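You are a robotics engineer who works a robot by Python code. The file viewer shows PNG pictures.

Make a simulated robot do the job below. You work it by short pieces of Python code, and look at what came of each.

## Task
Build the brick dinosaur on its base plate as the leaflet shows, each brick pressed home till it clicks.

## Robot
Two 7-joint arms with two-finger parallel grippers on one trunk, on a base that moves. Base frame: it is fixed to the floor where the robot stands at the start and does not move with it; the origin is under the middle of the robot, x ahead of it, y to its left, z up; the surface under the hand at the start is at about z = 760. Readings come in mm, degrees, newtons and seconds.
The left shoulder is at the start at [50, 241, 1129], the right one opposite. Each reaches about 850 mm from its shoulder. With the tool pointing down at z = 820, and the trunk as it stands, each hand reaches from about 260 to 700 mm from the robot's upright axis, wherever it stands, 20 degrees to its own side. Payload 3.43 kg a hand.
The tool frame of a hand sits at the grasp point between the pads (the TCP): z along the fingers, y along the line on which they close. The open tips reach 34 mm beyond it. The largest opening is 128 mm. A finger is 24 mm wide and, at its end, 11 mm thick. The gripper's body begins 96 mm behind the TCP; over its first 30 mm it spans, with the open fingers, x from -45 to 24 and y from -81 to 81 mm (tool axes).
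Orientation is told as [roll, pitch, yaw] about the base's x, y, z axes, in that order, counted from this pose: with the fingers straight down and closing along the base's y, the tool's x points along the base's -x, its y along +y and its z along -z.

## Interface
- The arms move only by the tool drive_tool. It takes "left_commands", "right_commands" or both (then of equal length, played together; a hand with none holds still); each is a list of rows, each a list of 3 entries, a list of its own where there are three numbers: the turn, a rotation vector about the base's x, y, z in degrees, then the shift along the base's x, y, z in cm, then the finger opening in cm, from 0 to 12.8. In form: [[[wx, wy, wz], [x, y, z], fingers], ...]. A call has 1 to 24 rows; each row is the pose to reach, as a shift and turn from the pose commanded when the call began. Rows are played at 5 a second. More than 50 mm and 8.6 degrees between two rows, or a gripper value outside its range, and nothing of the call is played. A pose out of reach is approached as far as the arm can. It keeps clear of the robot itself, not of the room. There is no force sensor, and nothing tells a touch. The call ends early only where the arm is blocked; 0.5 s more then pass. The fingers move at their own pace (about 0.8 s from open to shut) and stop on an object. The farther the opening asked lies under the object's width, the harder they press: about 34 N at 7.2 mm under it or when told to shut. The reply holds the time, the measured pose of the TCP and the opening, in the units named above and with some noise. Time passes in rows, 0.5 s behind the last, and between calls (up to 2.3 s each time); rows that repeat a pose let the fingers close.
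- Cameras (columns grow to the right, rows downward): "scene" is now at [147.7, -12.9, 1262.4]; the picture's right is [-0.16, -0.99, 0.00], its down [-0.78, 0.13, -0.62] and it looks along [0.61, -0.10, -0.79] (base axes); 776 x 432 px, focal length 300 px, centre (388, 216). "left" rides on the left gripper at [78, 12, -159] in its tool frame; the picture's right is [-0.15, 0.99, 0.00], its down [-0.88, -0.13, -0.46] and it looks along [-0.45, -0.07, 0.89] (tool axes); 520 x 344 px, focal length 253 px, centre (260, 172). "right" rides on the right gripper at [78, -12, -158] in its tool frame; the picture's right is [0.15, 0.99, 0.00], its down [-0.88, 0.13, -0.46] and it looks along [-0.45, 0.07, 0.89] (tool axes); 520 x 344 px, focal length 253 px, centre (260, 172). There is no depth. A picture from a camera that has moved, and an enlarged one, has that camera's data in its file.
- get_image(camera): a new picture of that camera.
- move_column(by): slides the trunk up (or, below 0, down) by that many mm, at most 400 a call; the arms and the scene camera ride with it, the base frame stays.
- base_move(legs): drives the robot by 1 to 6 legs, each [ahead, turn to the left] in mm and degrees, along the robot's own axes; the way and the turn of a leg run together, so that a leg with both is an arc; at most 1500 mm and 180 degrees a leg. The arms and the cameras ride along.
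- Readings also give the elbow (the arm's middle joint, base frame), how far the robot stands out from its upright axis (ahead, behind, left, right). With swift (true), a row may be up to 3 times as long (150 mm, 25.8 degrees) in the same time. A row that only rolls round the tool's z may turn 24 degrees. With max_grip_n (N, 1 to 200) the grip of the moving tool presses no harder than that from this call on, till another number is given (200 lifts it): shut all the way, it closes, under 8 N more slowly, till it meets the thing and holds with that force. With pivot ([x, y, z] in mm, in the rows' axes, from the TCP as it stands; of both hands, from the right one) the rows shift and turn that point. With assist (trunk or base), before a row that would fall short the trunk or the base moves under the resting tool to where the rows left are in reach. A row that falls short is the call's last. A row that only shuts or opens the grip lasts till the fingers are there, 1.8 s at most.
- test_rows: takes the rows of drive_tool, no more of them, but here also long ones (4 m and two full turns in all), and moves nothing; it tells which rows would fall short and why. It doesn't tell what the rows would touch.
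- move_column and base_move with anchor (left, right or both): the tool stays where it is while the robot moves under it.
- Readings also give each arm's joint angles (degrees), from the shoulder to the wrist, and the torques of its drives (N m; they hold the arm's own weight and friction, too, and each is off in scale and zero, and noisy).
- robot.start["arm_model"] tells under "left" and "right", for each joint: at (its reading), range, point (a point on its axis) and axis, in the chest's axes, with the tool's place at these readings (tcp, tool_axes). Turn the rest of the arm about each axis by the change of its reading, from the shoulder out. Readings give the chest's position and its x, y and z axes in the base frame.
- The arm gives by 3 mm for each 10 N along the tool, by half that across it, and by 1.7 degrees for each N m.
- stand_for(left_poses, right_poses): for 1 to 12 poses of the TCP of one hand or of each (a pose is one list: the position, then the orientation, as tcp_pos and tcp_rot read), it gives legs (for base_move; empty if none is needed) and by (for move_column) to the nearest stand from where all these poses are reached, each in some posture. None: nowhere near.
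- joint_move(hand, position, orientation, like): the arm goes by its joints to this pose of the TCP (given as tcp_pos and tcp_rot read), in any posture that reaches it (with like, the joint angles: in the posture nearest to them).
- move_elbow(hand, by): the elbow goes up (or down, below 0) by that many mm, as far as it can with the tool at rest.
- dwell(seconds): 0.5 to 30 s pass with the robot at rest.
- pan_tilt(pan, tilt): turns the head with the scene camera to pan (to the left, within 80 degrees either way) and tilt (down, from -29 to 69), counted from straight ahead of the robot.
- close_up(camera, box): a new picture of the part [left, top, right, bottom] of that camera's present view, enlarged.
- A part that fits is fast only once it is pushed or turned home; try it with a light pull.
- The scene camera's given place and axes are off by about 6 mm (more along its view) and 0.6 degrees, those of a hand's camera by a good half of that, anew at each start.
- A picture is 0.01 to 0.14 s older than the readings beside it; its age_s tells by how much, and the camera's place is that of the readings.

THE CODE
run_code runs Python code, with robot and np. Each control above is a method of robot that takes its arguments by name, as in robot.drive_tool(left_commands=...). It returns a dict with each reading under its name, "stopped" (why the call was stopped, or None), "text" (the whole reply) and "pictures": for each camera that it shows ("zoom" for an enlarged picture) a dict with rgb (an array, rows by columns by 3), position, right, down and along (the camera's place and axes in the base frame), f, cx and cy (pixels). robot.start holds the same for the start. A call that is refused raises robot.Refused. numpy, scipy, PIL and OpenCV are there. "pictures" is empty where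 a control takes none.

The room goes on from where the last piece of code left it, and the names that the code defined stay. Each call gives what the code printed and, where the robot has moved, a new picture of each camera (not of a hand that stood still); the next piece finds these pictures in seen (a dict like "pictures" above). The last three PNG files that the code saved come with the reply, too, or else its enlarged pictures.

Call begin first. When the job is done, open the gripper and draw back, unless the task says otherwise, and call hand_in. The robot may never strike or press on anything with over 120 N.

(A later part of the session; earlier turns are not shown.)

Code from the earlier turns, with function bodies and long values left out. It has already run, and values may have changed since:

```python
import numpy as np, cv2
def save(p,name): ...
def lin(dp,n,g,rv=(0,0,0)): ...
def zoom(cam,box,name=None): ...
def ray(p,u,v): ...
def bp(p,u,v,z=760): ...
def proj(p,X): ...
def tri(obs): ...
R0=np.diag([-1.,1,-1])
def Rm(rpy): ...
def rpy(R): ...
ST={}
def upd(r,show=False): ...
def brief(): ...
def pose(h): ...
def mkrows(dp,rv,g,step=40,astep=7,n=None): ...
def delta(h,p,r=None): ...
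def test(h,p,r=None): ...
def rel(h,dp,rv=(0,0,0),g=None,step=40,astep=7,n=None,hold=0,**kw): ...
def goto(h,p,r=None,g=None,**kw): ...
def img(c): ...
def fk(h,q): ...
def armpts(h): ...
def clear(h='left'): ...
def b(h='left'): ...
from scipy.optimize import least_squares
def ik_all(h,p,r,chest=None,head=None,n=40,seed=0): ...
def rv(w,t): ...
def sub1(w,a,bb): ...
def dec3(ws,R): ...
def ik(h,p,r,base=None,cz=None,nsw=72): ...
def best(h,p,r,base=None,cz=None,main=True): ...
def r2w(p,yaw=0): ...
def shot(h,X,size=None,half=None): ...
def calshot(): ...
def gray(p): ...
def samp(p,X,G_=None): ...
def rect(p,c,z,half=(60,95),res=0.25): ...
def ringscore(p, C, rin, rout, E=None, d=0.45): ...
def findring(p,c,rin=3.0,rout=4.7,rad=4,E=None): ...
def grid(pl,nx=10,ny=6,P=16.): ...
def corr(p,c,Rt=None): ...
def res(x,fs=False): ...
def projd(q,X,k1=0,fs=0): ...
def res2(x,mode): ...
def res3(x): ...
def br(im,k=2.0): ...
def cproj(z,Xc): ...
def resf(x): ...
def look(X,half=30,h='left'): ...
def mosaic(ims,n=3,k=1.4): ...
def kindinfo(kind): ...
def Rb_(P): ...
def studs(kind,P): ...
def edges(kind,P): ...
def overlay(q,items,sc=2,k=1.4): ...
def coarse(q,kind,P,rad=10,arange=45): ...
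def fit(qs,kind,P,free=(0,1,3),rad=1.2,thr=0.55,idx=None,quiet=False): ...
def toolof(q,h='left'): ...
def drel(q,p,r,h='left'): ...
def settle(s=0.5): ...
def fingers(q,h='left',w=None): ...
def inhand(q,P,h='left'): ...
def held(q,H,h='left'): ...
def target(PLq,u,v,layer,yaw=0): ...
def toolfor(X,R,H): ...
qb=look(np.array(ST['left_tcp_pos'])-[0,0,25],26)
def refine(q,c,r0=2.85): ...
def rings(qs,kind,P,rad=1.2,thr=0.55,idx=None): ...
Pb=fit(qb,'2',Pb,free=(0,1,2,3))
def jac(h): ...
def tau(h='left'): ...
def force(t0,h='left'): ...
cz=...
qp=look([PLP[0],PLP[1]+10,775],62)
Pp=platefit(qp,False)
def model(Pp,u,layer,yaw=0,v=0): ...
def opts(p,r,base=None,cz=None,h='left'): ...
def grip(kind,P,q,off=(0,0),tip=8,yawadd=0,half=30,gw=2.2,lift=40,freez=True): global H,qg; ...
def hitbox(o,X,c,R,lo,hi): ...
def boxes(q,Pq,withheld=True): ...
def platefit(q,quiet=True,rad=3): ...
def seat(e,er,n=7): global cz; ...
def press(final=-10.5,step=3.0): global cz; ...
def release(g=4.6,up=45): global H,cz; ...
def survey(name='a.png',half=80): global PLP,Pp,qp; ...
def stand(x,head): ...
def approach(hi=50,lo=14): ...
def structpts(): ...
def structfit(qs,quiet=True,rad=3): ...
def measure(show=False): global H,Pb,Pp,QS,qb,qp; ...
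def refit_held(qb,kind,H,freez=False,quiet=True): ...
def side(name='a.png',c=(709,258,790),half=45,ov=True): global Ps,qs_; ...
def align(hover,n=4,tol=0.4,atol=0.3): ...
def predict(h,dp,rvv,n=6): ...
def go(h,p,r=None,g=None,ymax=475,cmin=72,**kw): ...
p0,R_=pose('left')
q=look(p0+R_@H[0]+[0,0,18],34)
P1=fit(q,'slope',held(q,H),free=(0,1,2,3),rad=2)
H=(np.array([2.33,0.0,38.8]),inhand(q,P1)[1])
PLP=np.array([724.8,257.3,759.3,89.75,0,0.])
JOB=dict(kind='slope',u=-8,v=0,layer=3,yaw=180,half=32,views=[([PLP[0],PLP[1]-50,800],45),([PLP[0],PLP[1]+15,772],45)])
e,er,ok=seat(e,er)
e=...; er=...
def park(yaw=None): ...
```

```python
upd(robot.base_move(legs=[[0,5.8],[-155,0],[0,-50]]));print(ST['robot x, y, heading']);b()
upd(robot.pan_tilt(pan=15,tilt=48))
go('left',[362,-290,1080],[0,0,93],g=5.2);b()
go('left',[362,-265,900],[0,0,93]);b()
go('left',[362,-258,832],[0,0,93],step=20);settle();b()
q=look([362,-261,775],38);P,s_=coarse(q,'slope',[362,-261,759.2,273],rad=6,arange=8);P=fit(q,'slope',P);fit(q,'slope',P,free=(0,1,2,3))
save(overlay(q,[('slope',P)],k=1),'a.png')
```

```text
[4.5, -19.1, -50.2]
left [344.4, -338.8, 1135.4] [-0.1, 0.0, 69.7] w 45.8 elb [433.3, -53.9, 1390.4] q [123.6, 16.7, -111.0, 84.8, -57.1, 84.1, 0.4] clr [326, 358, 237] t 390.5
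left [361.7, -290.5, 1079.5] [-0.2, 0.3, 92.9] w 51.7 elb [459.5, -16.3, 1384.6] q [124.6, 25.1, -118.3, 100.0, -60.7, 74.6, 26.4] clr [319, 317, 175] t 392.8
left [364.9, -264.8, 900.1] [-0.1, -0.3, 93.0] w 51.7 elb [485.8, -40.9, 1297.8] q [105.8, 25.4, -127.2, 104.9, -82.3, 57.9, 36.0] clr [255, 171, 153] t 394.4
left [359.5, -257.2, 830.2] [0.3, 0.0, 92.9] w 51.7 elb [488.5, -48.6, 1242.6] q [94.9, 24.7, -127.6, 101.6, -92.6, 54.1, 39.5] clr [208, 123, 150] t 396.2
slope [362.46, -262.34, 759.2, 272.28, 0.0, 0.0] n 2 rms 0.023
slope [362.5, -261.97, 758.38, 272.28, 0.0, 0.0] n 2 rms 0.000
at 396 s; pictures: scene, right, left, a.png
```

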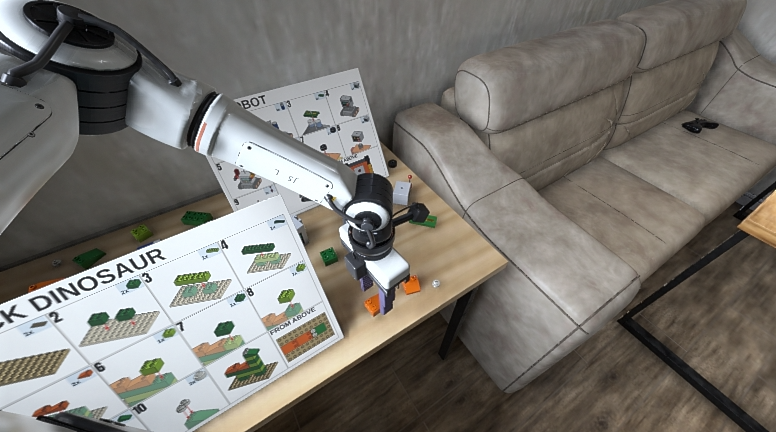

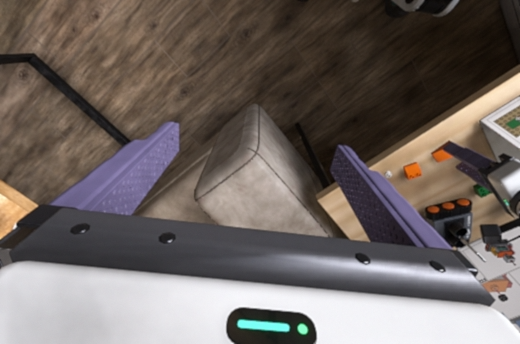

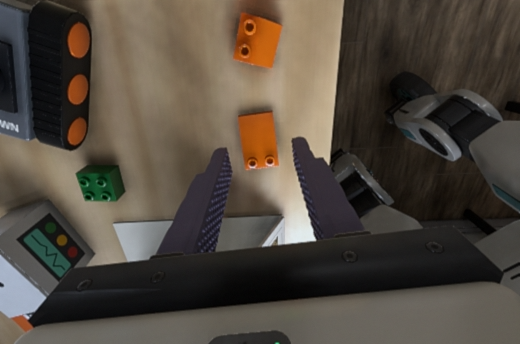

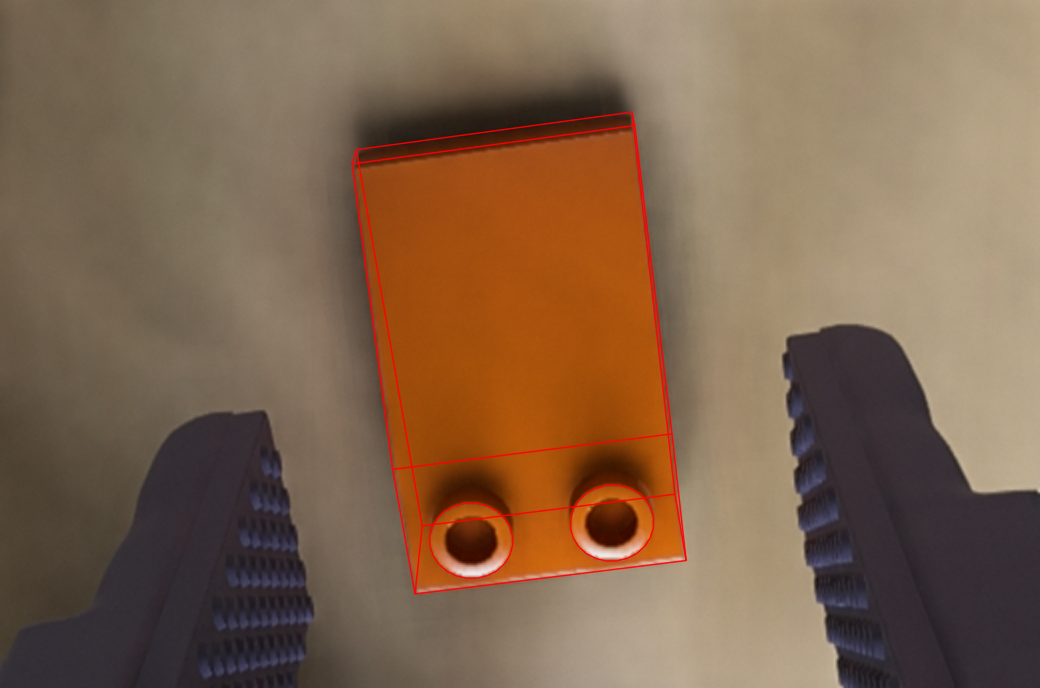

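```python
P[2]=759.0
P=grip('slope',P,q,off=(-3,0),tip=4.5,yawadd=-180,half=32,lift=70,freez=False);b()
Pz=fit(qg,'slope',P,free=(0,1,2,3));print(inhand(qg,Pz)[0])
go('left',[362,-290,1050],[0,0,90]);go('left',r2w([470,60,1137])[0],[0,0,45]);b();settle()
p0,R_=pose('left');q=look(p0+R_@H[0]+[0,0,18],32);P1=fit(q,'slope',held(q,H),free=(0,1,2,3),rad=2);print(inhand(q,P1)[0],H[0])
stand(156,-6);upd(robot.pan_tilt(pan=26,tilt=46))
```

```text
too few rings 0
Traceback (most recent call last):
  File "code84", line 3, in <module>
    P=grip('slope',P,q,off=(-3,0),tip=4.5,yawadd=-180,half=32,lift=70,freez=False);b()
  File "code52", line 11, in grip
    q=look([P[0],P[1],P[2]+18],half);P=fit(q,kind,P,free=fr,rad=3);print(' open, in hand',inhand(q,P)[0])
                                                                                          ~~~~~~^^^^^
  File "code39", line 3, in inhand
    p0,R=toolof(q,h);return R.T@(np.array(P[:3])-p0),R.T@Rb_(P)
                                          ~^^^^
TypeError: 'NoneType' object is not subscriptable
at 398 s; pictures: scene, left, 1102_zoom.png
```

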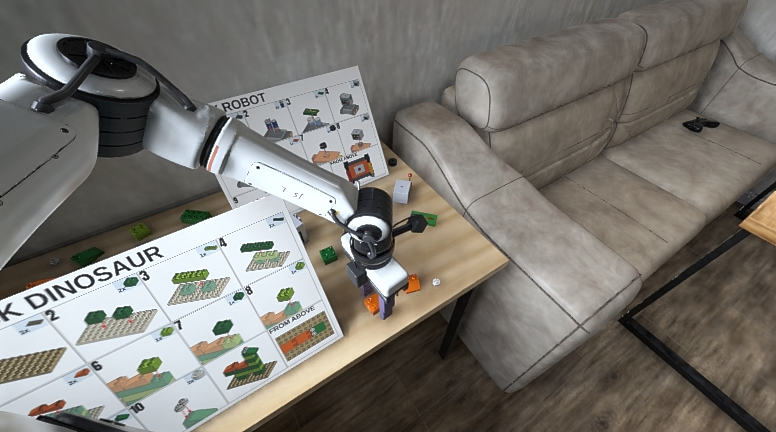

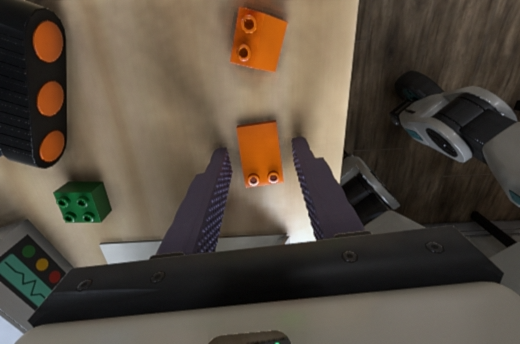

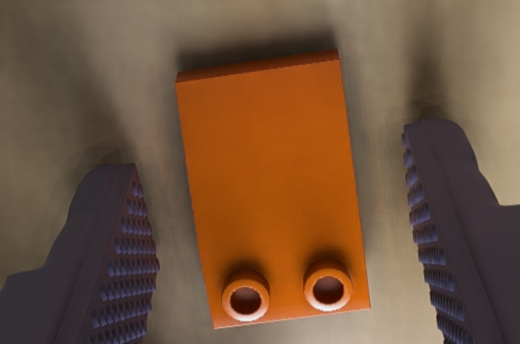

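```python
b();print(ST['chest position'])
q=look([P[0],P[1],777],34)
P2,s_=coarse(q,'slope',P[:4],rad=8,arange=6);print(P,P2,s_)
for X in studs('slope',P2):
    c_,s_=findring(q,X,2.85,4.6,1.2);print(c_,s_,refine(q,c_))
P2=fit(q,'slope',P2);print(fit(q,'slope',P2,free=(0,1,2,3)),inhand(q,P2)[0])
save(overlay(q,[('slope',P2),('slope',P)],k=1),'a.png')
```

```text
left [360.7, -257.8, 798.5] [0.2, 0.0, 92.4] w 51.7 elb [489.0, -52.7, 1212.6] q [89.9, 24.6, -126.2, 98.5, -96.0, 54.1, 38.6] clr [178, 103, 151] t 397.9
[-1.1, -17.7, 1223.8]
[ 362.46 -262.34  759.    272.28    0.      0.  ] [np.float64(360.96457470103127), np.float64(-259.3440490267805), np.float64(759.0), np.float64(273.2802772176921)] 1.2653898866789857
[ 352.21 -243.6   782.7 ] 1.3321000618695364 (array([ 352.14, -243.59,  782.7 ]), np.float64(3.015253597817522))
[ 368.14 -242.96  782.7 ] 1.3380869682039036 (array([ 368.2 , -242.97,  782.7 ]), np.float64(3.0186154210014666))
slope [360.79, -259.27, 759.0, 272.23, 0.0, 0.0] n 2 rms 0.025
slope [360.76, -259.68, 759.76, 272.22, 0.0, 0.0] n 2 rms 0.000
[ 360.76 -259.68  759.76  272.22    0.      0.  ] [ 3.06 -0.08 39.99]
at 398 s; pictures: a.png
```

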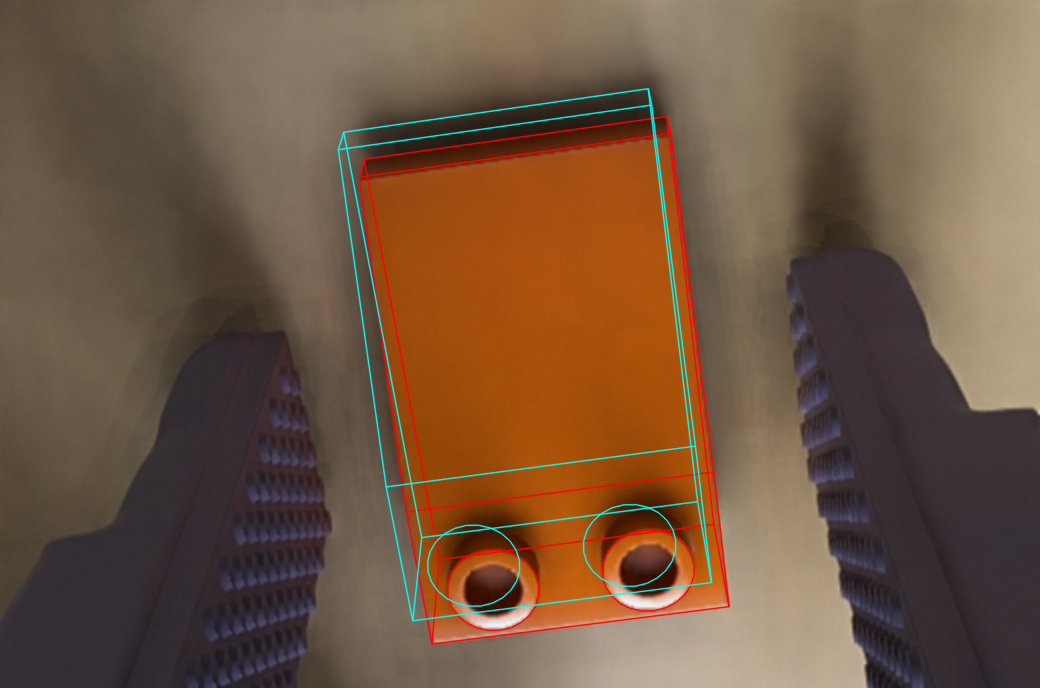

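```python
def refind(q,kind,P,fr):
    P1,s_=coarse(q,kind,list(P[:4]),rad=5.5,arange=2);P1=np.r_[P1,P[4:6]] if len(P)>4 else P1
    return fit(q,kind,P1,free=fr,rad=1.5)
def grip(kind,P,q,off=(0,0),tip=8,yawadd=0,half=30,gw=2.2,lift=40,freez=True,move=True):
    global H,qg
    fr=(0,1,2,3) if freez else (0,1,3)
    for it in range(2 if move else 0):
        c=np.array(P[:3])+Rb_(P)@np.array([off[0],off[1],34+tip])
        dp,rr=drel(q,c,[0,0,P[3]+yawadd])
        if it and np.abs(dp).max()<1.3: break
        rel('left',dp*(0.7 if it else 1),rr,step=8);settle()
        q=look([P[0],P[1],P[2]+18],half);P=refind(q,kind,P,fr);print(' open, in hand',inhand(q,P)[0])
    rel('left',[0,0,0],g=gw,hold=2);settle();print('w',ST['left_grip_width'])
    q=look([P[0],P[1],P[2]+18],half);P=refind(q,kind,P,fr);H=inhand(q,P);print(' gripped',H[0])
    rel('left',[0,0,lift],step=15);settle()
    p0,R_=pose('left');q=look(p0+R_@H[0]+[0,0,18],half);P1=fit(q,kind,held(q,H),free=fr,rad=2);print(' lifted',inhand(q,P1)[0])
    if freez: H=((H[0]+inhand(q,P1)[0])/2,inhand(q,P1)[1])
    qg=q;return P1
P=grip('slope',P2,q,half=34,lift=70,freez=False,move=False);b()
Pz=fit(qg,'slope',P,free=(0,1,2,3));print(inhand(qg,Pz)[0])
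go('left',[362,-290,1050],[0,0,90]);go('left',r2w([470,60,1137])[0],[0,0,45]);b();settle()
p0,R_=pose('left');q=look(p0+R_@H[0]+[0,0,18],34);P1=fit(q,'slope',held(q,H),free=(0,1,2,3),rad=2);print(inhand(q,P1)[0],H[0])
stand(156,-6);upd(robot.pan_tilt(pan=26,tilt=46))
```

```text
w 30.9
slope [360.87, -259.08, 759.0, 272.53, 0.0, 0.0] n 2 rms 0.017
 gripped [ 2.87 -0.17 40.09]
slope [360.33, -262.98, 827.38, -87.59, 0.11, -0.03] n 2 rms 0.019
 lifted [ 2.88 -0.16 40.09]
left [359.3, -258.7, 869.9] [0.2, 0.0, 92.4] w 30.9 elb [494.7, -35.2, 1252.6] q [97.7, 28.1, -122.1, 105.1, -90.4, 60.7, 38.0] clr [216, 144, 153] t 401.5
slope [360.31, -263.31, 827.99, -87.59, 0.11, -0.03] n 2 rms 0.000
[ 3.2  -0.12 39.48]
left [350.0, -338.8, 1136.9] [-0.3, -0.1, 44.7] w 30.9 elb [454.9, -57.5, 1349.6] q [115.4, 19.4, -98.6, 84.4, -66.5, 92.7, -21.1] clr [302, 320, 233] t 404.9
slope [347.56, -341.63, 1098.64, -135.18, 0.65, -0.03] n 2 rms 0.000
[ 3.31  0.02 39.35] [ 2.87 -0.17 40.09]
base [149.9, -18.7, -6.9]
at 411 s; pictures: scene, right, left, 1109_zoom.png, 1113_zoom.png, 1120_zoom.png
```

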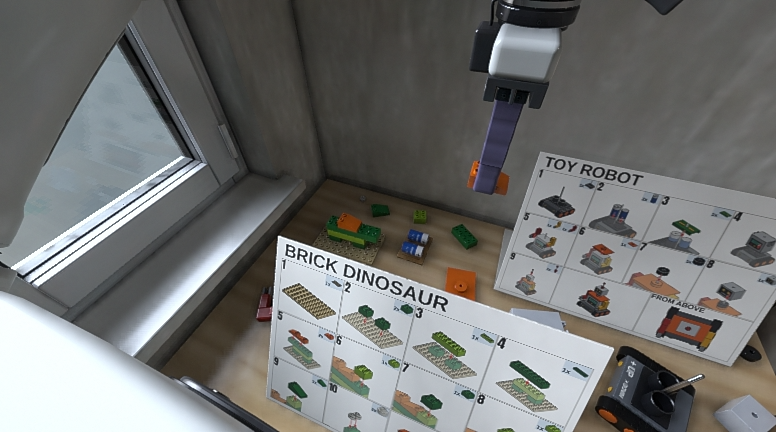

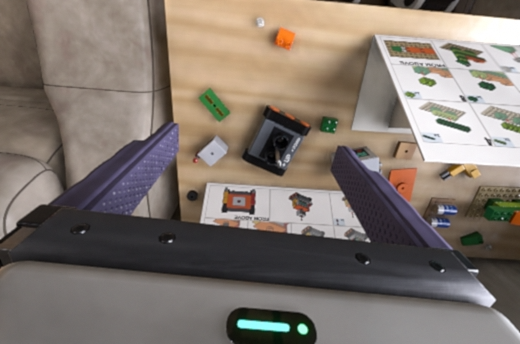

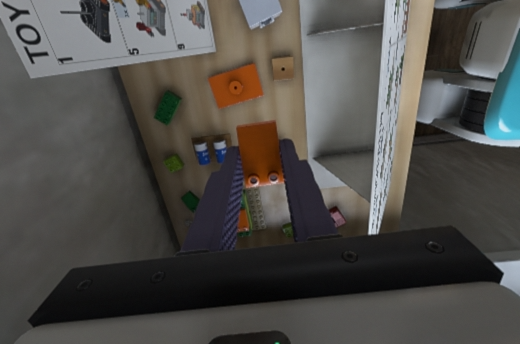

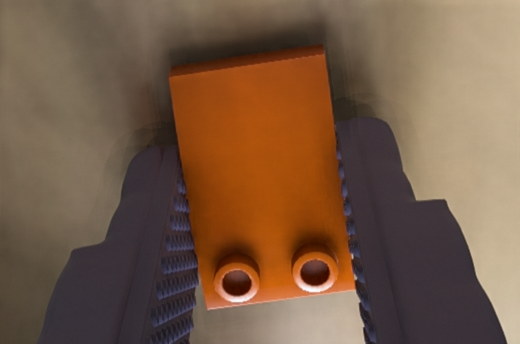

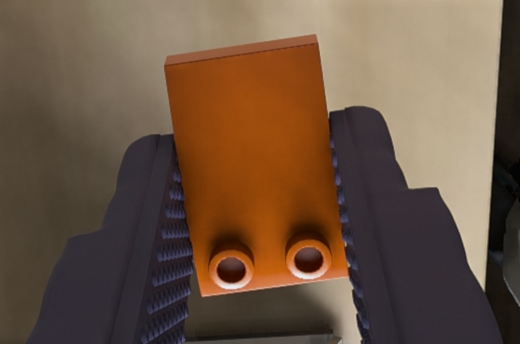

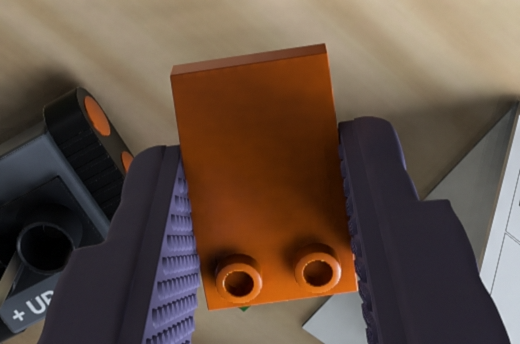

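```python
H=(np.array([3.35,0.0,39.2]),inhand(q,P1)[1])
def structfit(qs,quiet=True,rad=1.8):
    P=np.r_[PLP[:4],0,0];B=boxes(qs[0],P);o=qs[0]['position']
    L_=[X for X,n in structpts() if not any(hitbox(o,Rb_(P)@X+P[:3],*bx) for j,bx in enumerate(B) if j!=n)]
    g=np.arange(-5.6,5.7,0.8);D=np.c_[np.stack(np.meshgrid(g,g),-1).reshape(-1,2),np.zeros(len(g)**2)];tot=np.zeros(len(D))
    for q in qs:
        for Xl in L_:
            X=Rb_(P)@Xl+P[:3];uv=proj(q,X)[0]
            if 25<uv[0]<495 and 25<uv[1]<319: tot+=np.nan_to_num(ringscore(q,X+D,2.9,4.6,d=0.6))
    P[:3]+=D[np.argmax(tot)]
    for it in range(2):
        ob=[]
        for q in qs:
            for Xl in L_:
                X=Rb_(P)@Xl+P[:3];uv=proj(q,X)[0]
                if not(8<uv[0]<512 and 8<uv[1]<336): continue
                c,s_=findring(q,X,2.85,4.6,rad if it==0 else 0.8)
                if c is None or s_<0.7 or np.linalg.norm(c-X)>(rad+.3 if it==0 else 0.9): continue
                c2,r_=refine(q,c)
                if c2 is not None and np.linalg.norm(c2-c)<0.5 and abs(r_-2.92)<0.25: ob.append((q,Xl,proj(q,c2)[0]))
        if len(ob)<5: raise RuntimeError('few rings %d'%len(ob))
        def f(x):
            R=Rb_(x);out=[]
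            for q,Xl,uv in ob:
                X=R@Xl+x[:3];out.append((proj(q,X)[0]-uv)*((X-q['position'])@q['along'])/q['f'])
            return np.r_[np.concatenate(out),0.2*x[4:6]]
        s_=least_squares(f,P,loss='soft_l1',f_scale=0.08);P=s_.x
    if not quiet: print('struct',np.round(P,2).tolist(),'n',len(ob),'rms %.3f'%np.sqrt(np.mean(s_.fun**2)))
    return P
def align(hover,n=4,tol=0.4,atol=0.3,bias=(0,0)):
    for i in range(n+1):
        e,er=measure();d=np.array([bias[0],bias[1],hover])-e
        if i==n or (np.abs(d[:2]).max()<tol and abs(d[2])<1.2 and abs(er[2])<atol and np.abs(er[:2]).max()<0.6): break
        d=np.where(np.abs(d)<1.5,d*0.6,d)
        rr=-er*np.array([abs(er[0])>0.35,abs(er[1])>0.35,0.8 if abs(er[2])>0.15 else 0])
        piv=toolof(qb)[1]@H[0]
        rel('left',d-np.cross(np.radians(rr),piv),rr,step=5)
    return e,er
def seat(e,er,n=8,bias=(0,0)):
    global cz
    JOB['T0']=tau();cz=e[2]
    d=np.array([(bias[0]-e[0])*.6,(bias[1]-e[1])*.6,2.6-cz]);rel('left',d,step=1.5);cz=2.6;e,er=measure()
    for i in range(n):
        if e[2]<3.75 and np.abs(e[:2]).max()<0.5: return e,er,True
        if e[2]>5.5: print('hangs high');return e,er,False
        d=-e*0.7;d[2]=0
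        if np.abs(e[:2]).max()<0.25 and abs(er[2])<0.3 and cz>0.5: d[2]=-1;cz-=1
        rel('left',d,[0,0,-er[2]*0.7 if abs(er[2])>0.25 else 0]);e,er=measure()
    return e,er,False
PLP=np.array([724.6,257.4,759.3,89.55,0,0.])
JOB=dict(kind='slope',u=-56,v=0,layer=3,yaw=180,half=34,views=[([PLP[0],PLP[1]-50,772],48),([PLP[0],PLP[1]+20,815],45)])
approach(lo=18)
e,er=measure(True)
e,er=align(9.5,n=2,bias=(0,-1.3))
save(np.vstack([overlay(q_,[('plate',Pp),('slope',Pb),('slope',model(Pp,-8,3,180))]) for q_ in QS]),'a.png')
```

```text
left [727.4, 207.0, 916.6] [0.3, 0.1, 89.7] w 30.9 elb [492.3, 376.1, 1233.3] q [94.9, 41.9, -110.8, 76.6, -81.9, 74.1, -50.6] clr [235, 195, 215] t 414.5
left [723.4, 201.9, 880.8] [0.3, 0.1, 89.7] w 30.9 elb [497.2, 372.1, 1213.6] q [90.9, 41.0, -111.4, 75.9, -83.8, 70.1, -49.7] clr [221, 172, 212] t 415.8
struct [723.28, 259.13, 760.01, 89.25, 0.14, -0.01] n 13 rms 0.023
slope [724.04, 200.05, 841.19, -90.32, 0.12, -0.17] n 2 rms 0.018
err [ 1.33 -3.07 17.59] rot [-0.19 -0.26  0.43] H [ 3.39 -0.04 39.2 ] 
err [ 1.39 -3.09 17.68] rot [-0.16 -0.27  0.46] H [ 3.4  -0.05 39.2 ] 
err [ 1.27 -0.11  8.71] rot [ 0.28 -0.13 -0.07] H [ 3.39 -0.05 39.2 ] 
err [ 0.45 -0.5   8.88] rot [ 0.31 -0.12 -0.07] H [ 3.4  -0.04 39.2 ]
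at 419 s; pictures: scene, left, a.png
```

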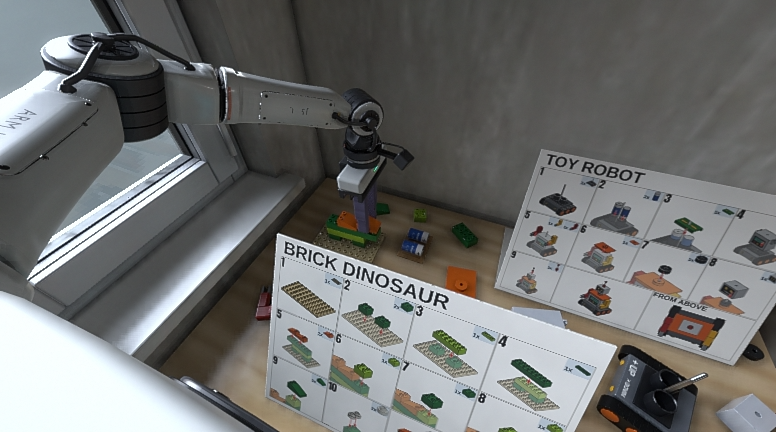

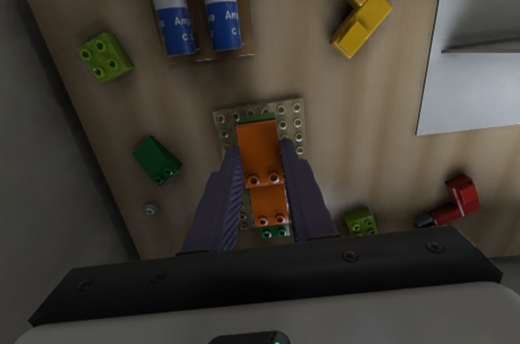

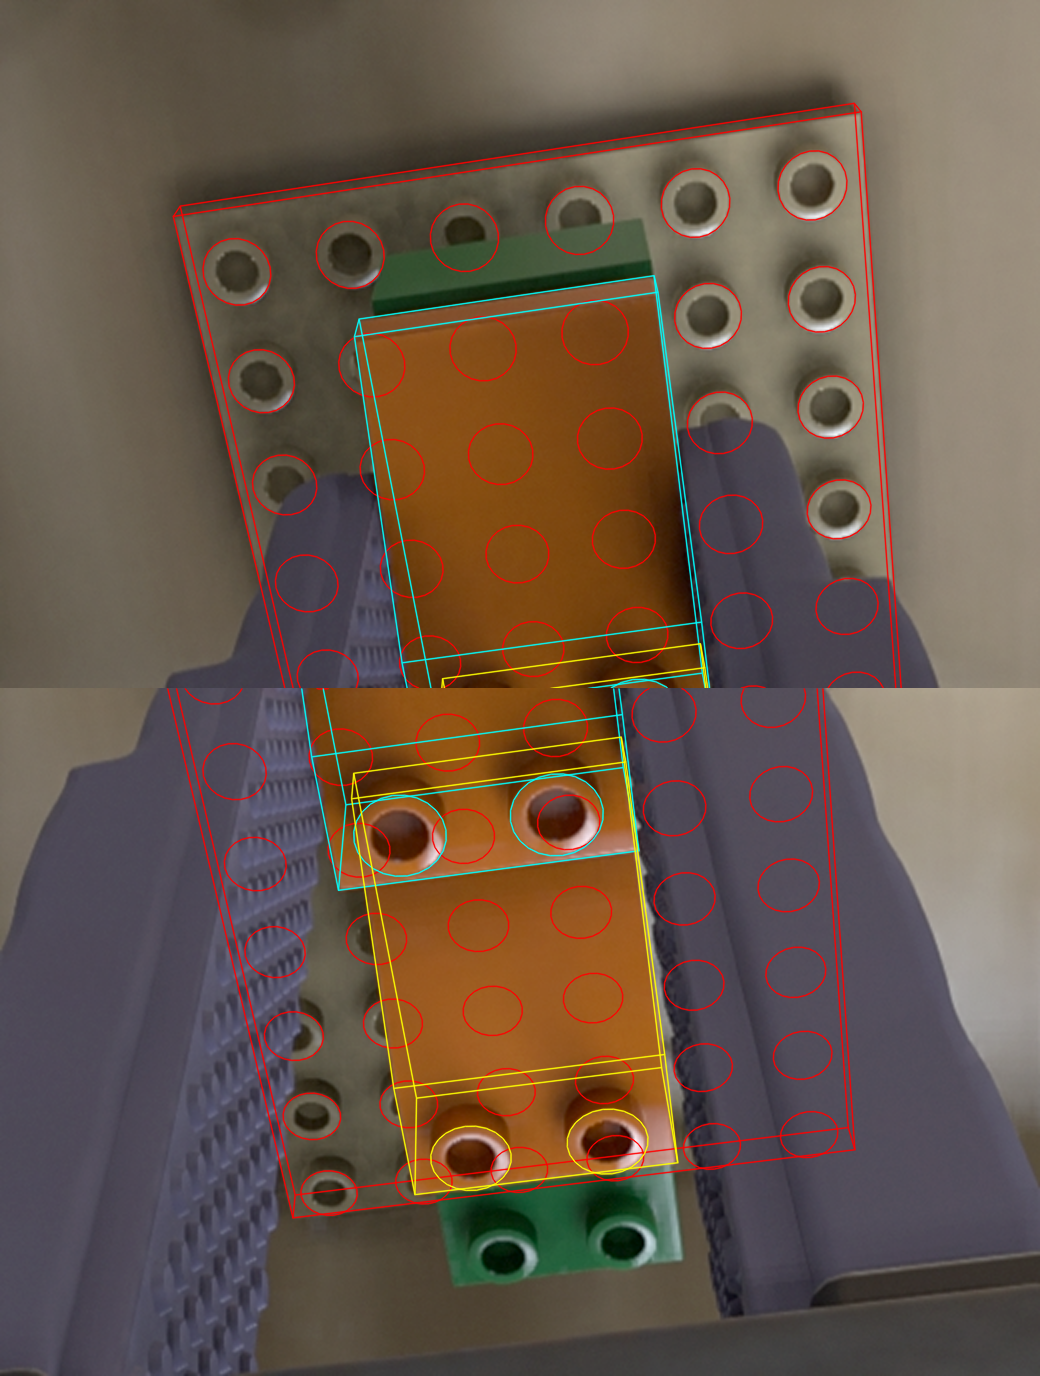

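```python
e,er,ok=seat(e,er,bias=(0,-1.0));print(ok)
if ok: e,er=press(final=-12.4)
save(overlay(qb,[('slope',Pb)]),'a.png')
```

```text
err [-1.07 -1.65  4.09] rot [ 0.4  -0.12 -0.04] H [ 3.4  -0.04 39.2 ] cz 2.6 F [0.2 0.5 0.6]
err [0.41 0.05 3.97] rot [ 0.3  -0.12 -0.07] H [ 3.4  -0.05 39.2 ] cz 2.6 F [ 0.2 -0.  -0.5]
err [0.48 0.11 4.03] rot [ 0.29 -0.12 -0.05] H [ 3.4  -0.05 39.2 ] cz 2.6 F [-0.   0.3  0. ]
err [-0.4  -0.27  4.06] rot [ 0.37 -0.07  0.02] H [ 3.4  -0.05 39.2 ] cz 2.6 F [-0.3  0.2  0.4]
err [0.05 0.03 3.42] rot [ 0.31 -0.12 -0.03] H [ 3.39 -0.05 39.2 ] cz 2.6 F [ 0.5 -1.2  0.5]
True
err [0.06 0.01 3.12] rot [ 0.34 -0.12 -0.02] H [ 3.39 -0.04 39.2 ] cz -0.4 F [-2.   0.8  6.6]
err [ 0.09 -0.01  2.83] rot [ 0.36 -0.3   0.05] H [ 3.39 -0.05 39.2 ] cz -3.4 F [-0.7  1.8 10.5]
err [ 0.12 -0.03  2.47] rot [ 0.28 -0.17 -0.02] H [ 3.39 -0.02 39.2 ] cz -6.4 F [-4.3  1.7 15.8]
err [ 0.13  0.03 -0.21] rot [ 0.24 -0.1  -0.  ] H [ 3.38 -0.03 39.2 ] cz -9.4 F [-4.6  1.9 16. ]
err [ 0.14  0.05 -0.23] rot [ 0.24 -0.12  0.01] H [ 3.38 -0.04 39.2 ] cz -12.4 F [-3.7  2.9 19.3]
at 430 s; pictures: scene, left, a.png
```

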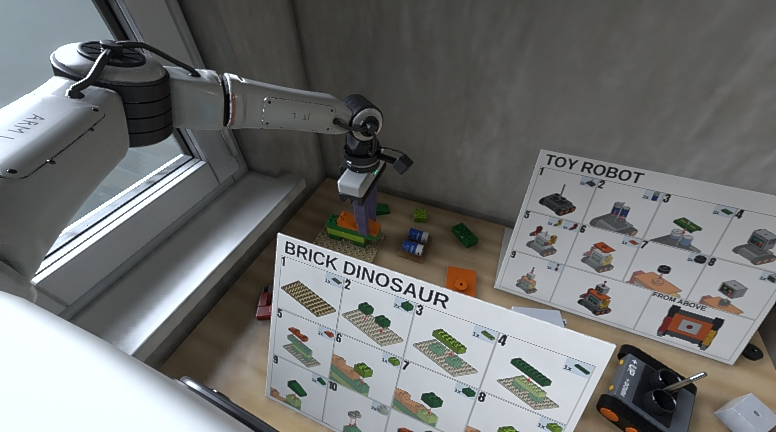

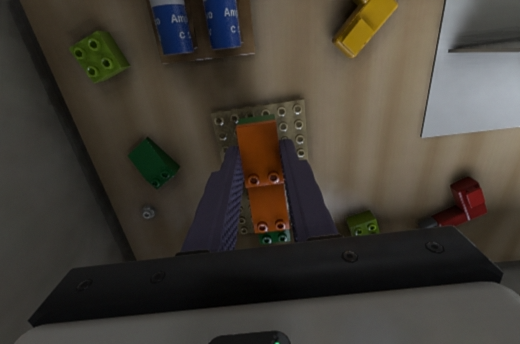

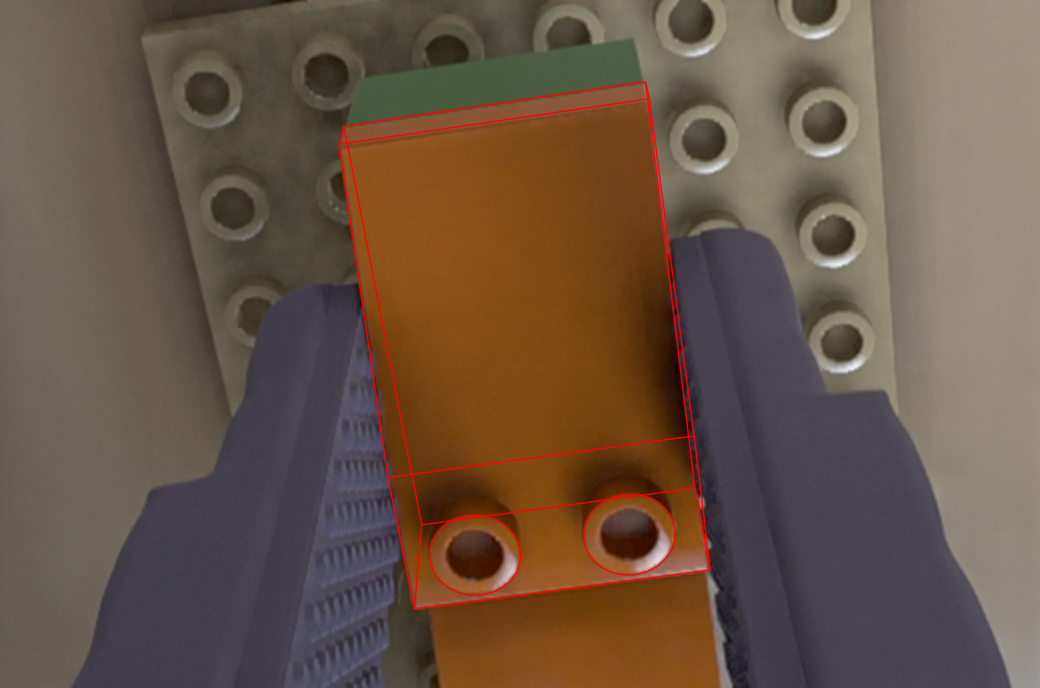

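```python
release(up=50)
go('left',[715,240,960],[0,0,90],g=8);settle();survey(half=90)
opts([614.5,351,802],[0,0,278])
opts([614.5,351,802],[0,0,278],[150,-19,5])
opts([614.5,351,802],[0,0,278],[100,-19,5])
opts([614.5,351,950],[0,0,278],[100,-19,5])
opts([725,290,865],[0,0,90],[100,-19,5])
```

```text
plate [723.56, 258.25, 759.45, 89.32, 0.0, 0.08] n 30 rms 0.048
[614.5, 351, 802] [0, 0, 278] None
    [ 101.   61. -143.   93.  -85.   47.  132.] [ 420.  459. 1240.] 4 143
    [  82.   68. -114.   93.  -95.   58.  132.] [ 392.  477. 1197.] 33 143
    [  52.   69.  -76.   93. -105.   69.  130.] [ 368.  482. 1149.] 42 141
    [  29.   64.  -44.   93. -114.   80.  126.] [ 347.  473. 1099.] 35 138
[614.5, 351, 802] [0, 0, 278] [150, -19, 5]
    [  99.   36. -147.   80.  -67.   42.  123.] [ 419.  421. 1255.] 0 141
    [  88.   45. -124.   80.  -85.   55.  127.] [ 389.  453. 1209.] 23 141
    [  70.   49.  -95.   80. -100.   68.  126.] [ 362.  465. 1154.] 46 139
    [  51.   47.  -66.   80. -114.   80.  122.] [ 339.  456. 1096.] 35 135
    [  37.   40.  -40.   80. -129.   92.  116.] [ 324.  427. 1042.] 23 127
[614.5, 351, 802] [0, 0, 278] [100, -19, 5]
    [  95.   29. -145.   65.  -57.   47.  113.] [ 391.  392. 1235.] 2 134
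    [  83.   38. -117.   65.  -81.   59.  119.] [ 364.  424. 1188.] 30 135
    [  66.   41.  -85.   65. -102.   73.  118.] [ 340.  431. 1130.] 42 132
    [  51.   36.  -54.   65. -122.   85.  113.] [ 322.  412. 1072.] 30 124
    [  41.   26.  -27.   65. -143.   95.  104.] [ 315.  369. 1026.] 20 111
[614.5, 351, 950] [0, 0, 278] [100, -19, 5]
    [ 116.   35. -145.   77.  -56.   60.  115.] [ 356.  413. 1327.] 2 213
    [ 108.   41. -129.   77.  -70.   68.  120.] [ 347.  438. 1291.] 18 213
    [  97.   46. -109.   77.  -82.   77.  122.] [ 339.  453. 1249.] 38 212
    [ 84.  47. -88.  77. -94.  87. 123.] [ 334.  458. 1205.] 28 208
[725, 290, 865] [0, 0, 90] [100, -19, 5]
at 435 s; pictures: scene, left, a.png
```

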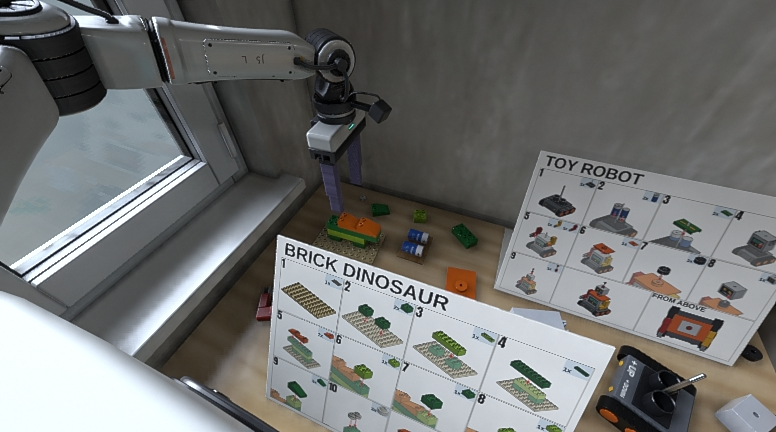

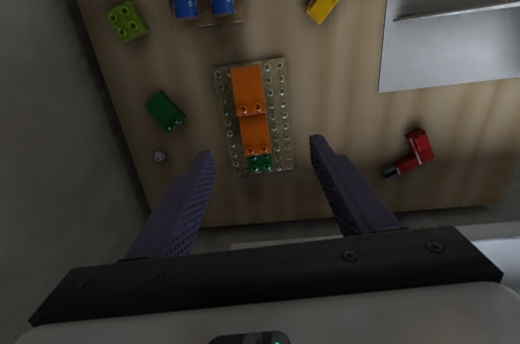

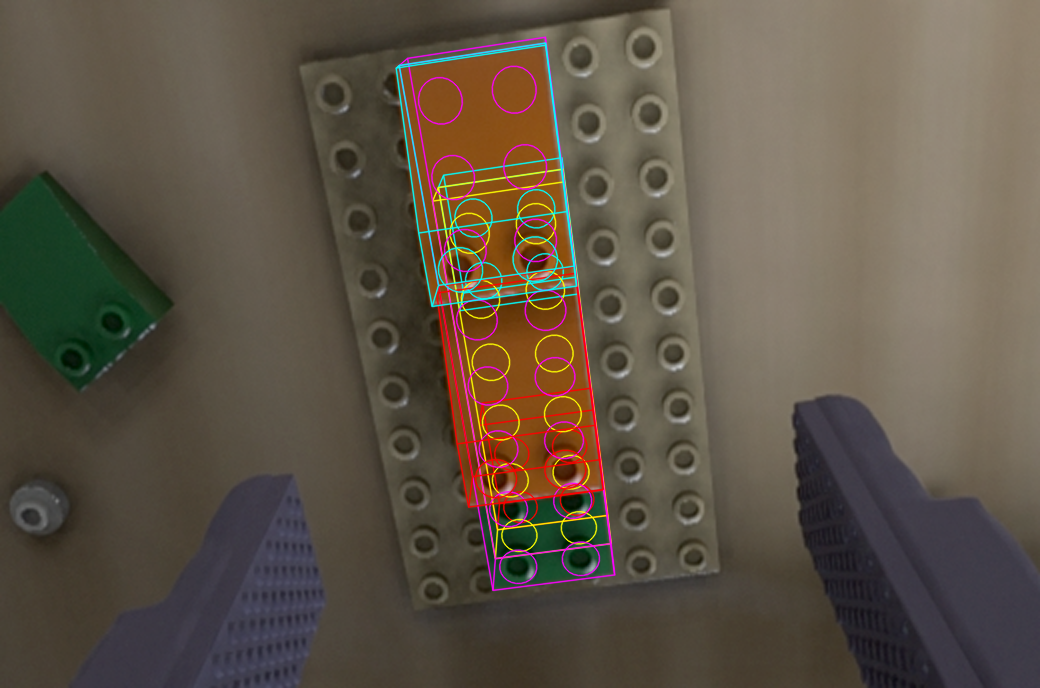

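```python
PLP=np.array([724.0,257.8,759.3,89.35,0,0.])
go('left',[670,270,970],[0,0,185],g=5.0);b()
go('left',[670,270,970],[0,0,277]);b()
upd(robot.base_move(legs=[[0,7],[-45,0],[0,5]],anchor='left'));print(ST['robot x, y, heading']);b()
go('left',[615,345,930],[0,0,277]);b()
go('left',[614.5,350,835],[0,0,277],step=20);settle();b()
q=look([614.5,351,778],34);P,s_=coarse(q,'2',[614.5,351,759,284.5],rad=6,arange=6);P=fit(q,'2',P,free=(0,1,2,3))
save(overlay(q,[('2',P)]),'a.png')
zs=zoom('scene',[250,120,400,270]);save(br(zs['rgb'],1.3),'b.png')
```

```text
left [671.3, 268.8, 970.7] [-0.1, -0.1, -174.7] w 49.7 elb [433.4, 446.3, 1261.7] q [105.0, 58.3, -113.5, 94.0, -82.9, 79.0, 45.6] clr [292, 224, 157] t 438.3
left [669.9, 270.7, 969.2] [0.2, 0.0, -83.2] w 49.7 elb [428.4, 444.5, 1267.0] q [108.8, 57.8, -117.9, 94.4, -80.9, 77.6, 136.9] clr [291, 224, 158] t 441.5
[106.1, -21.3, 5.1]
left [670.4, 270.6, 969.2] [-0.1, 0.3, -83.0] w 49.7 elb [399.8, 381.9, 1255.1] q [99.5, 29.0, -111.1, 63.7, -75.2, 79.5, 123.5] clr [290, 212, 157] t 445.6
left [616.4, 342.1, 930.6] [0.0, 0.3, -83.1] w 49.7 elb [347.9, 449.3, 1245.6] q [98.7, 44.6, -113.9, 78.1, -80.1, 74.2, 122.6] clr [337, 194, 139] t 446.7
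left [613.4, 352.8, 836.2] [-0.1, -0.1, -82.9] w 49.7 elb [355.1, 440.6, 1198.6] q [87.7, 42.4, -114.9, 71.8, -82.7, 64.4, 119.8] clr [304, 148, 146] t 448.7
2 [614.01, 349.73, 756.61, 284.58, 0.0, 0.0] n 4 rms 0.012
at 449 s; pictures: scene, right, left, a.png, b.png
```

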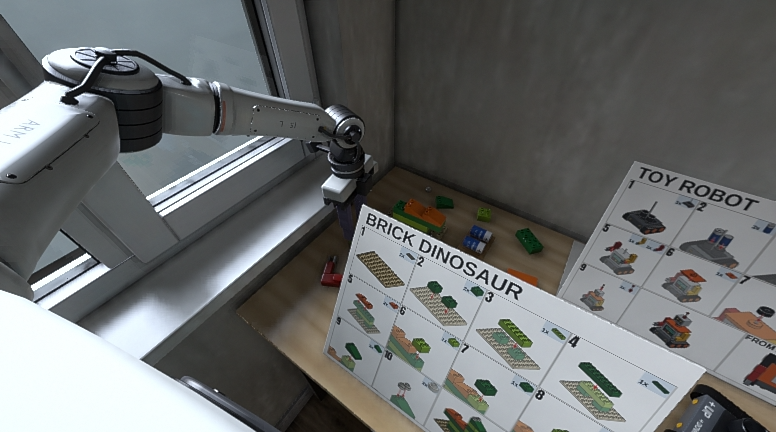

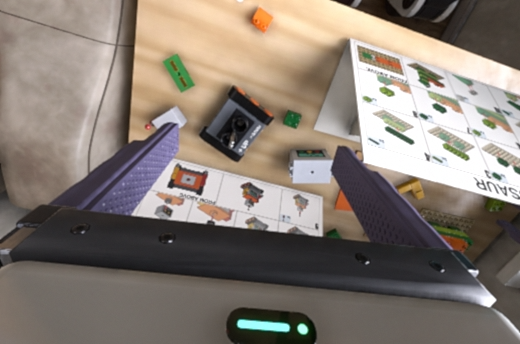

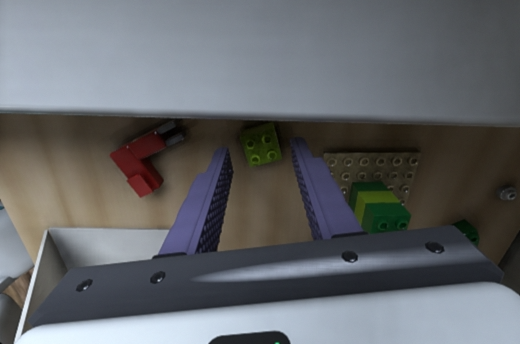

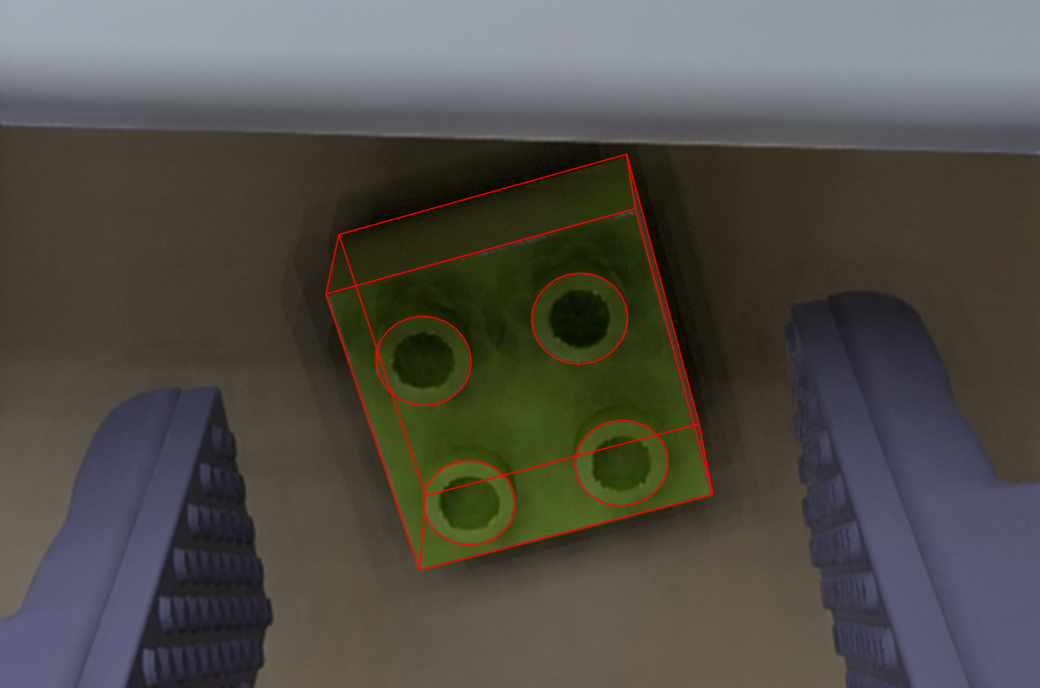

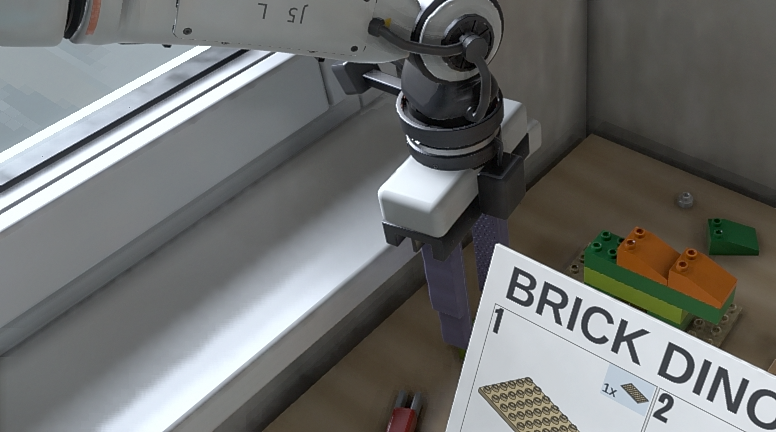

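```python
P[2]=758.3;P=fit(q,'2',P)
dp,rr=drel(q,np.array(P[:3])+[0,0,42.5],[0,0,277]);print(dp,rr);t0=tau()
rel('left',dp,rr,step=5);settle();print(force(t0));b()
for g in(3.6,2.9): rel('left',[0,0,0],g=g,hold=1,max_grip_n=8);print(ST['left_grip_width'])
rel('left',[0,0,0],g=2.2,hold=2,max_grip_n=200);print(ST['left_grip_width'])
rel('left',[0,-6,45],step=12);rel('left',[0,-30,50],step=20);settle();b()
def findheld(kind,H0,half=30,freez=True,arange=4):
    p0,R_=pose('left');q=look(p0+R_@H0[0]+[0,0,18],half);P0=held(q,H0)
    P1,s_=coarse(q,kind,list(P0[:4]),rad=5,arange=arange);P1=fit(q,kind,np.r_[P1,P0[4:]],free=(0,1,2,3) if freez else (0,1,3),rad=1.5)
    print('in hand',inhand(q,P1)[0],'yaw',rpy(inhand(q,P1)[1].T))
    return q,P1,inhand(q,P1)
q,P,H=findheld('2',(np.array([0,0,42.]),R0.copy()))
save(overlay(q,[('2',P)]),'a.png')
```

```text
2 [614.02, 350.41, 758.3, 284.6, 0.0, 0.0] n 4 rms 0.062
[  0.23  -2.63 -34.24] [ 0.15 -0.03 -0.07]
[ 1.14  0.16 -0.57]
left [613.2, 351.0, 801.3] [-0.1, -0.1, -82.9] w 49.7 elb [363.0, 431.6, 1179.4] q [83.3, 40.2, -114.9, 68.1, -83.3, 61.0, 119.1] clr [285, 136, 144] t 450.9
37.9
31.1
30.4
left [611.3, 314.9, 896.9] [-0.1, -0.1, -82.9] w 30.4 elb [357.0, 440.4, 1232.9] q [96.5, 42.1, -115.7, 80.1, -80.9, 69.9, 127.0] clr [320, 156, 119] t 457.1
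2 [612.37, 310.29, 855.01, -83.03, -0.07, -0.25] n 4 rms 0.015
in hand [-4.29 -0.08 42.7 ] yaw [ 0.   -0.    0.08]
at 457 s; pictures: scene, left, a.png
```

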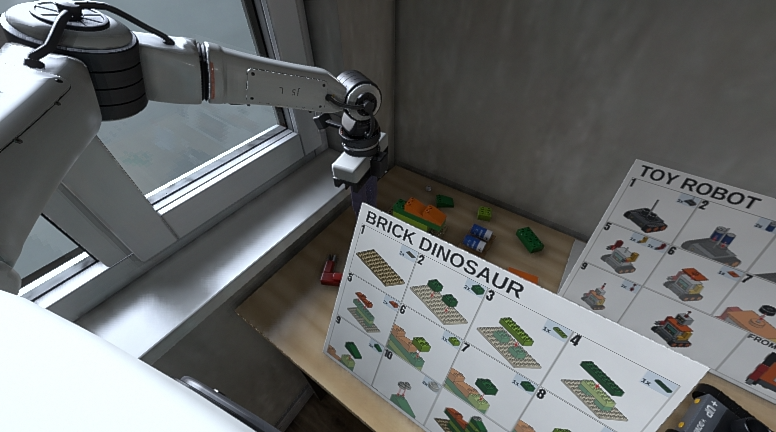

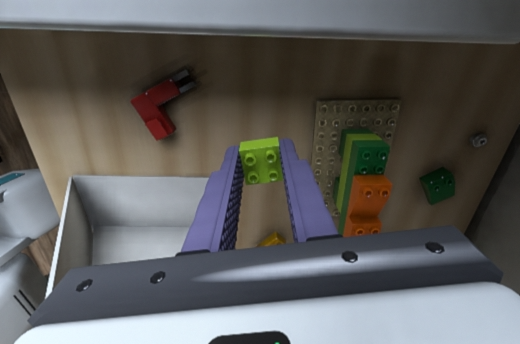

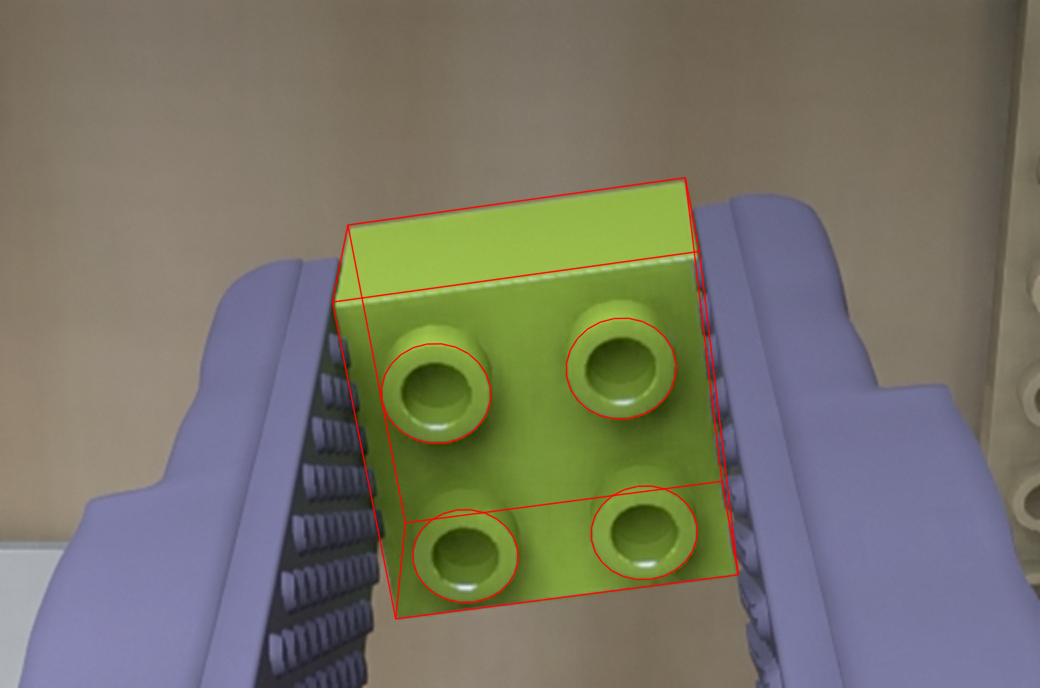

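```python
go('left',[665,290,960],[0,0,270]);b()
upd(robot.base_move(legs=[[0,-5],[50,0],[0,-4]],anchor='left'));print(ST['robot x, y, heading']);b()
JOB=dict(kind='2',u=32,v=0,layer=3,yaw=180,half=27,views=[([PLP[0],PLP[1]+55,772],45),([PLP[0],PLP[1]-15,835],40)])
approach(hi=55,lo=32)
e,er=measure(True)
e,er=align(26,n=2,bias=(0,2.0),tol=0.8)
e,er=align(12,n=1,bias=(0,1.8),tol=0.7)
save(np.vstack([overlay(q_,[('plate',Pp),('2',Pb),('slope',model(Pp,-8,3,180))]) for q_ in QS]),'a.png')
```

```text
left [666.5, 289.4, 961.0] [0.2, -0.1, -90.1] w 30.4 elb [390.5, 395.5, 1250.1] q [99.1, 31.8, -111.0, 65.0, -76.1, 78.6, 115.1] clr [294, 209, 158] t 458.2
[163.2, -22.5, -3.8]
left [665.1, 289.1, 961.1] [0.0, 0.0, -90.0] w 30.4 elb [423.8, 456.1, 1258.7] q [106.3, 56.3, -115.9, 93.1, -81.5, 77.5, 127.6] clr [295, 219, 156] t 462.0
left [723.3, 294.5, 916.6] [-0.2, 0.1, -90.4] w 30.4 elb [464.1, 412.7, 1236.8] q [97.8, 46.8, -114.7, 74.6, -79.5, 73.4, 118.4] clr [260, 211, 213] t 462.8
left [726.4, 292.9, 899.5] [-0.1, 0.1, -90.5] w 30.4 elb [467.3, 411.5, 1227.3] q [95.6, 45.9, -114.8, 73.2, -79.9, 71.5, 118.1] clr [253, 201, 215] t 463.6
struct [722.24, 257.17, 761.2, 89.35, 0.13, -0.05] n 23 rms 0.042
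2 [725.6, 287.86, 858.69, -90.36, -0.0, 0.1] n 4 rms 0.047
err [ 2.85 -1.24 33.87] rot [ 0.04 -0.13  0.3 ] H [-4.36 -0.09 42.7 ] 
err [ 2.91 -1.17 33.93] rot [ 0.09 -0.12  0.29] H [-4.35 -0.09 42.7 ] 
err [ 1.67  2.96 25.2 ] rot [-0.05 -0.16 -0.19] H [-4.36 -0.09 42.7 ] 
err [ 0.73  2.55 27.25] rot [ 0.03 -0.17 -0.18] H [-4.36 -0.09 42.7 ] 
err [ 0.73  2.48 27.17] rot [-0.01 -0.16 -0.2 ] H [-4.36 -0.09 42.7 ] 
err [-0.24  3.22 12.03] rot [ 0.02 -0.16 -0.2 ] H [-4.36 -0.09 42.7 ]
at 469 s; pictures: scene, right, left, a.png
```

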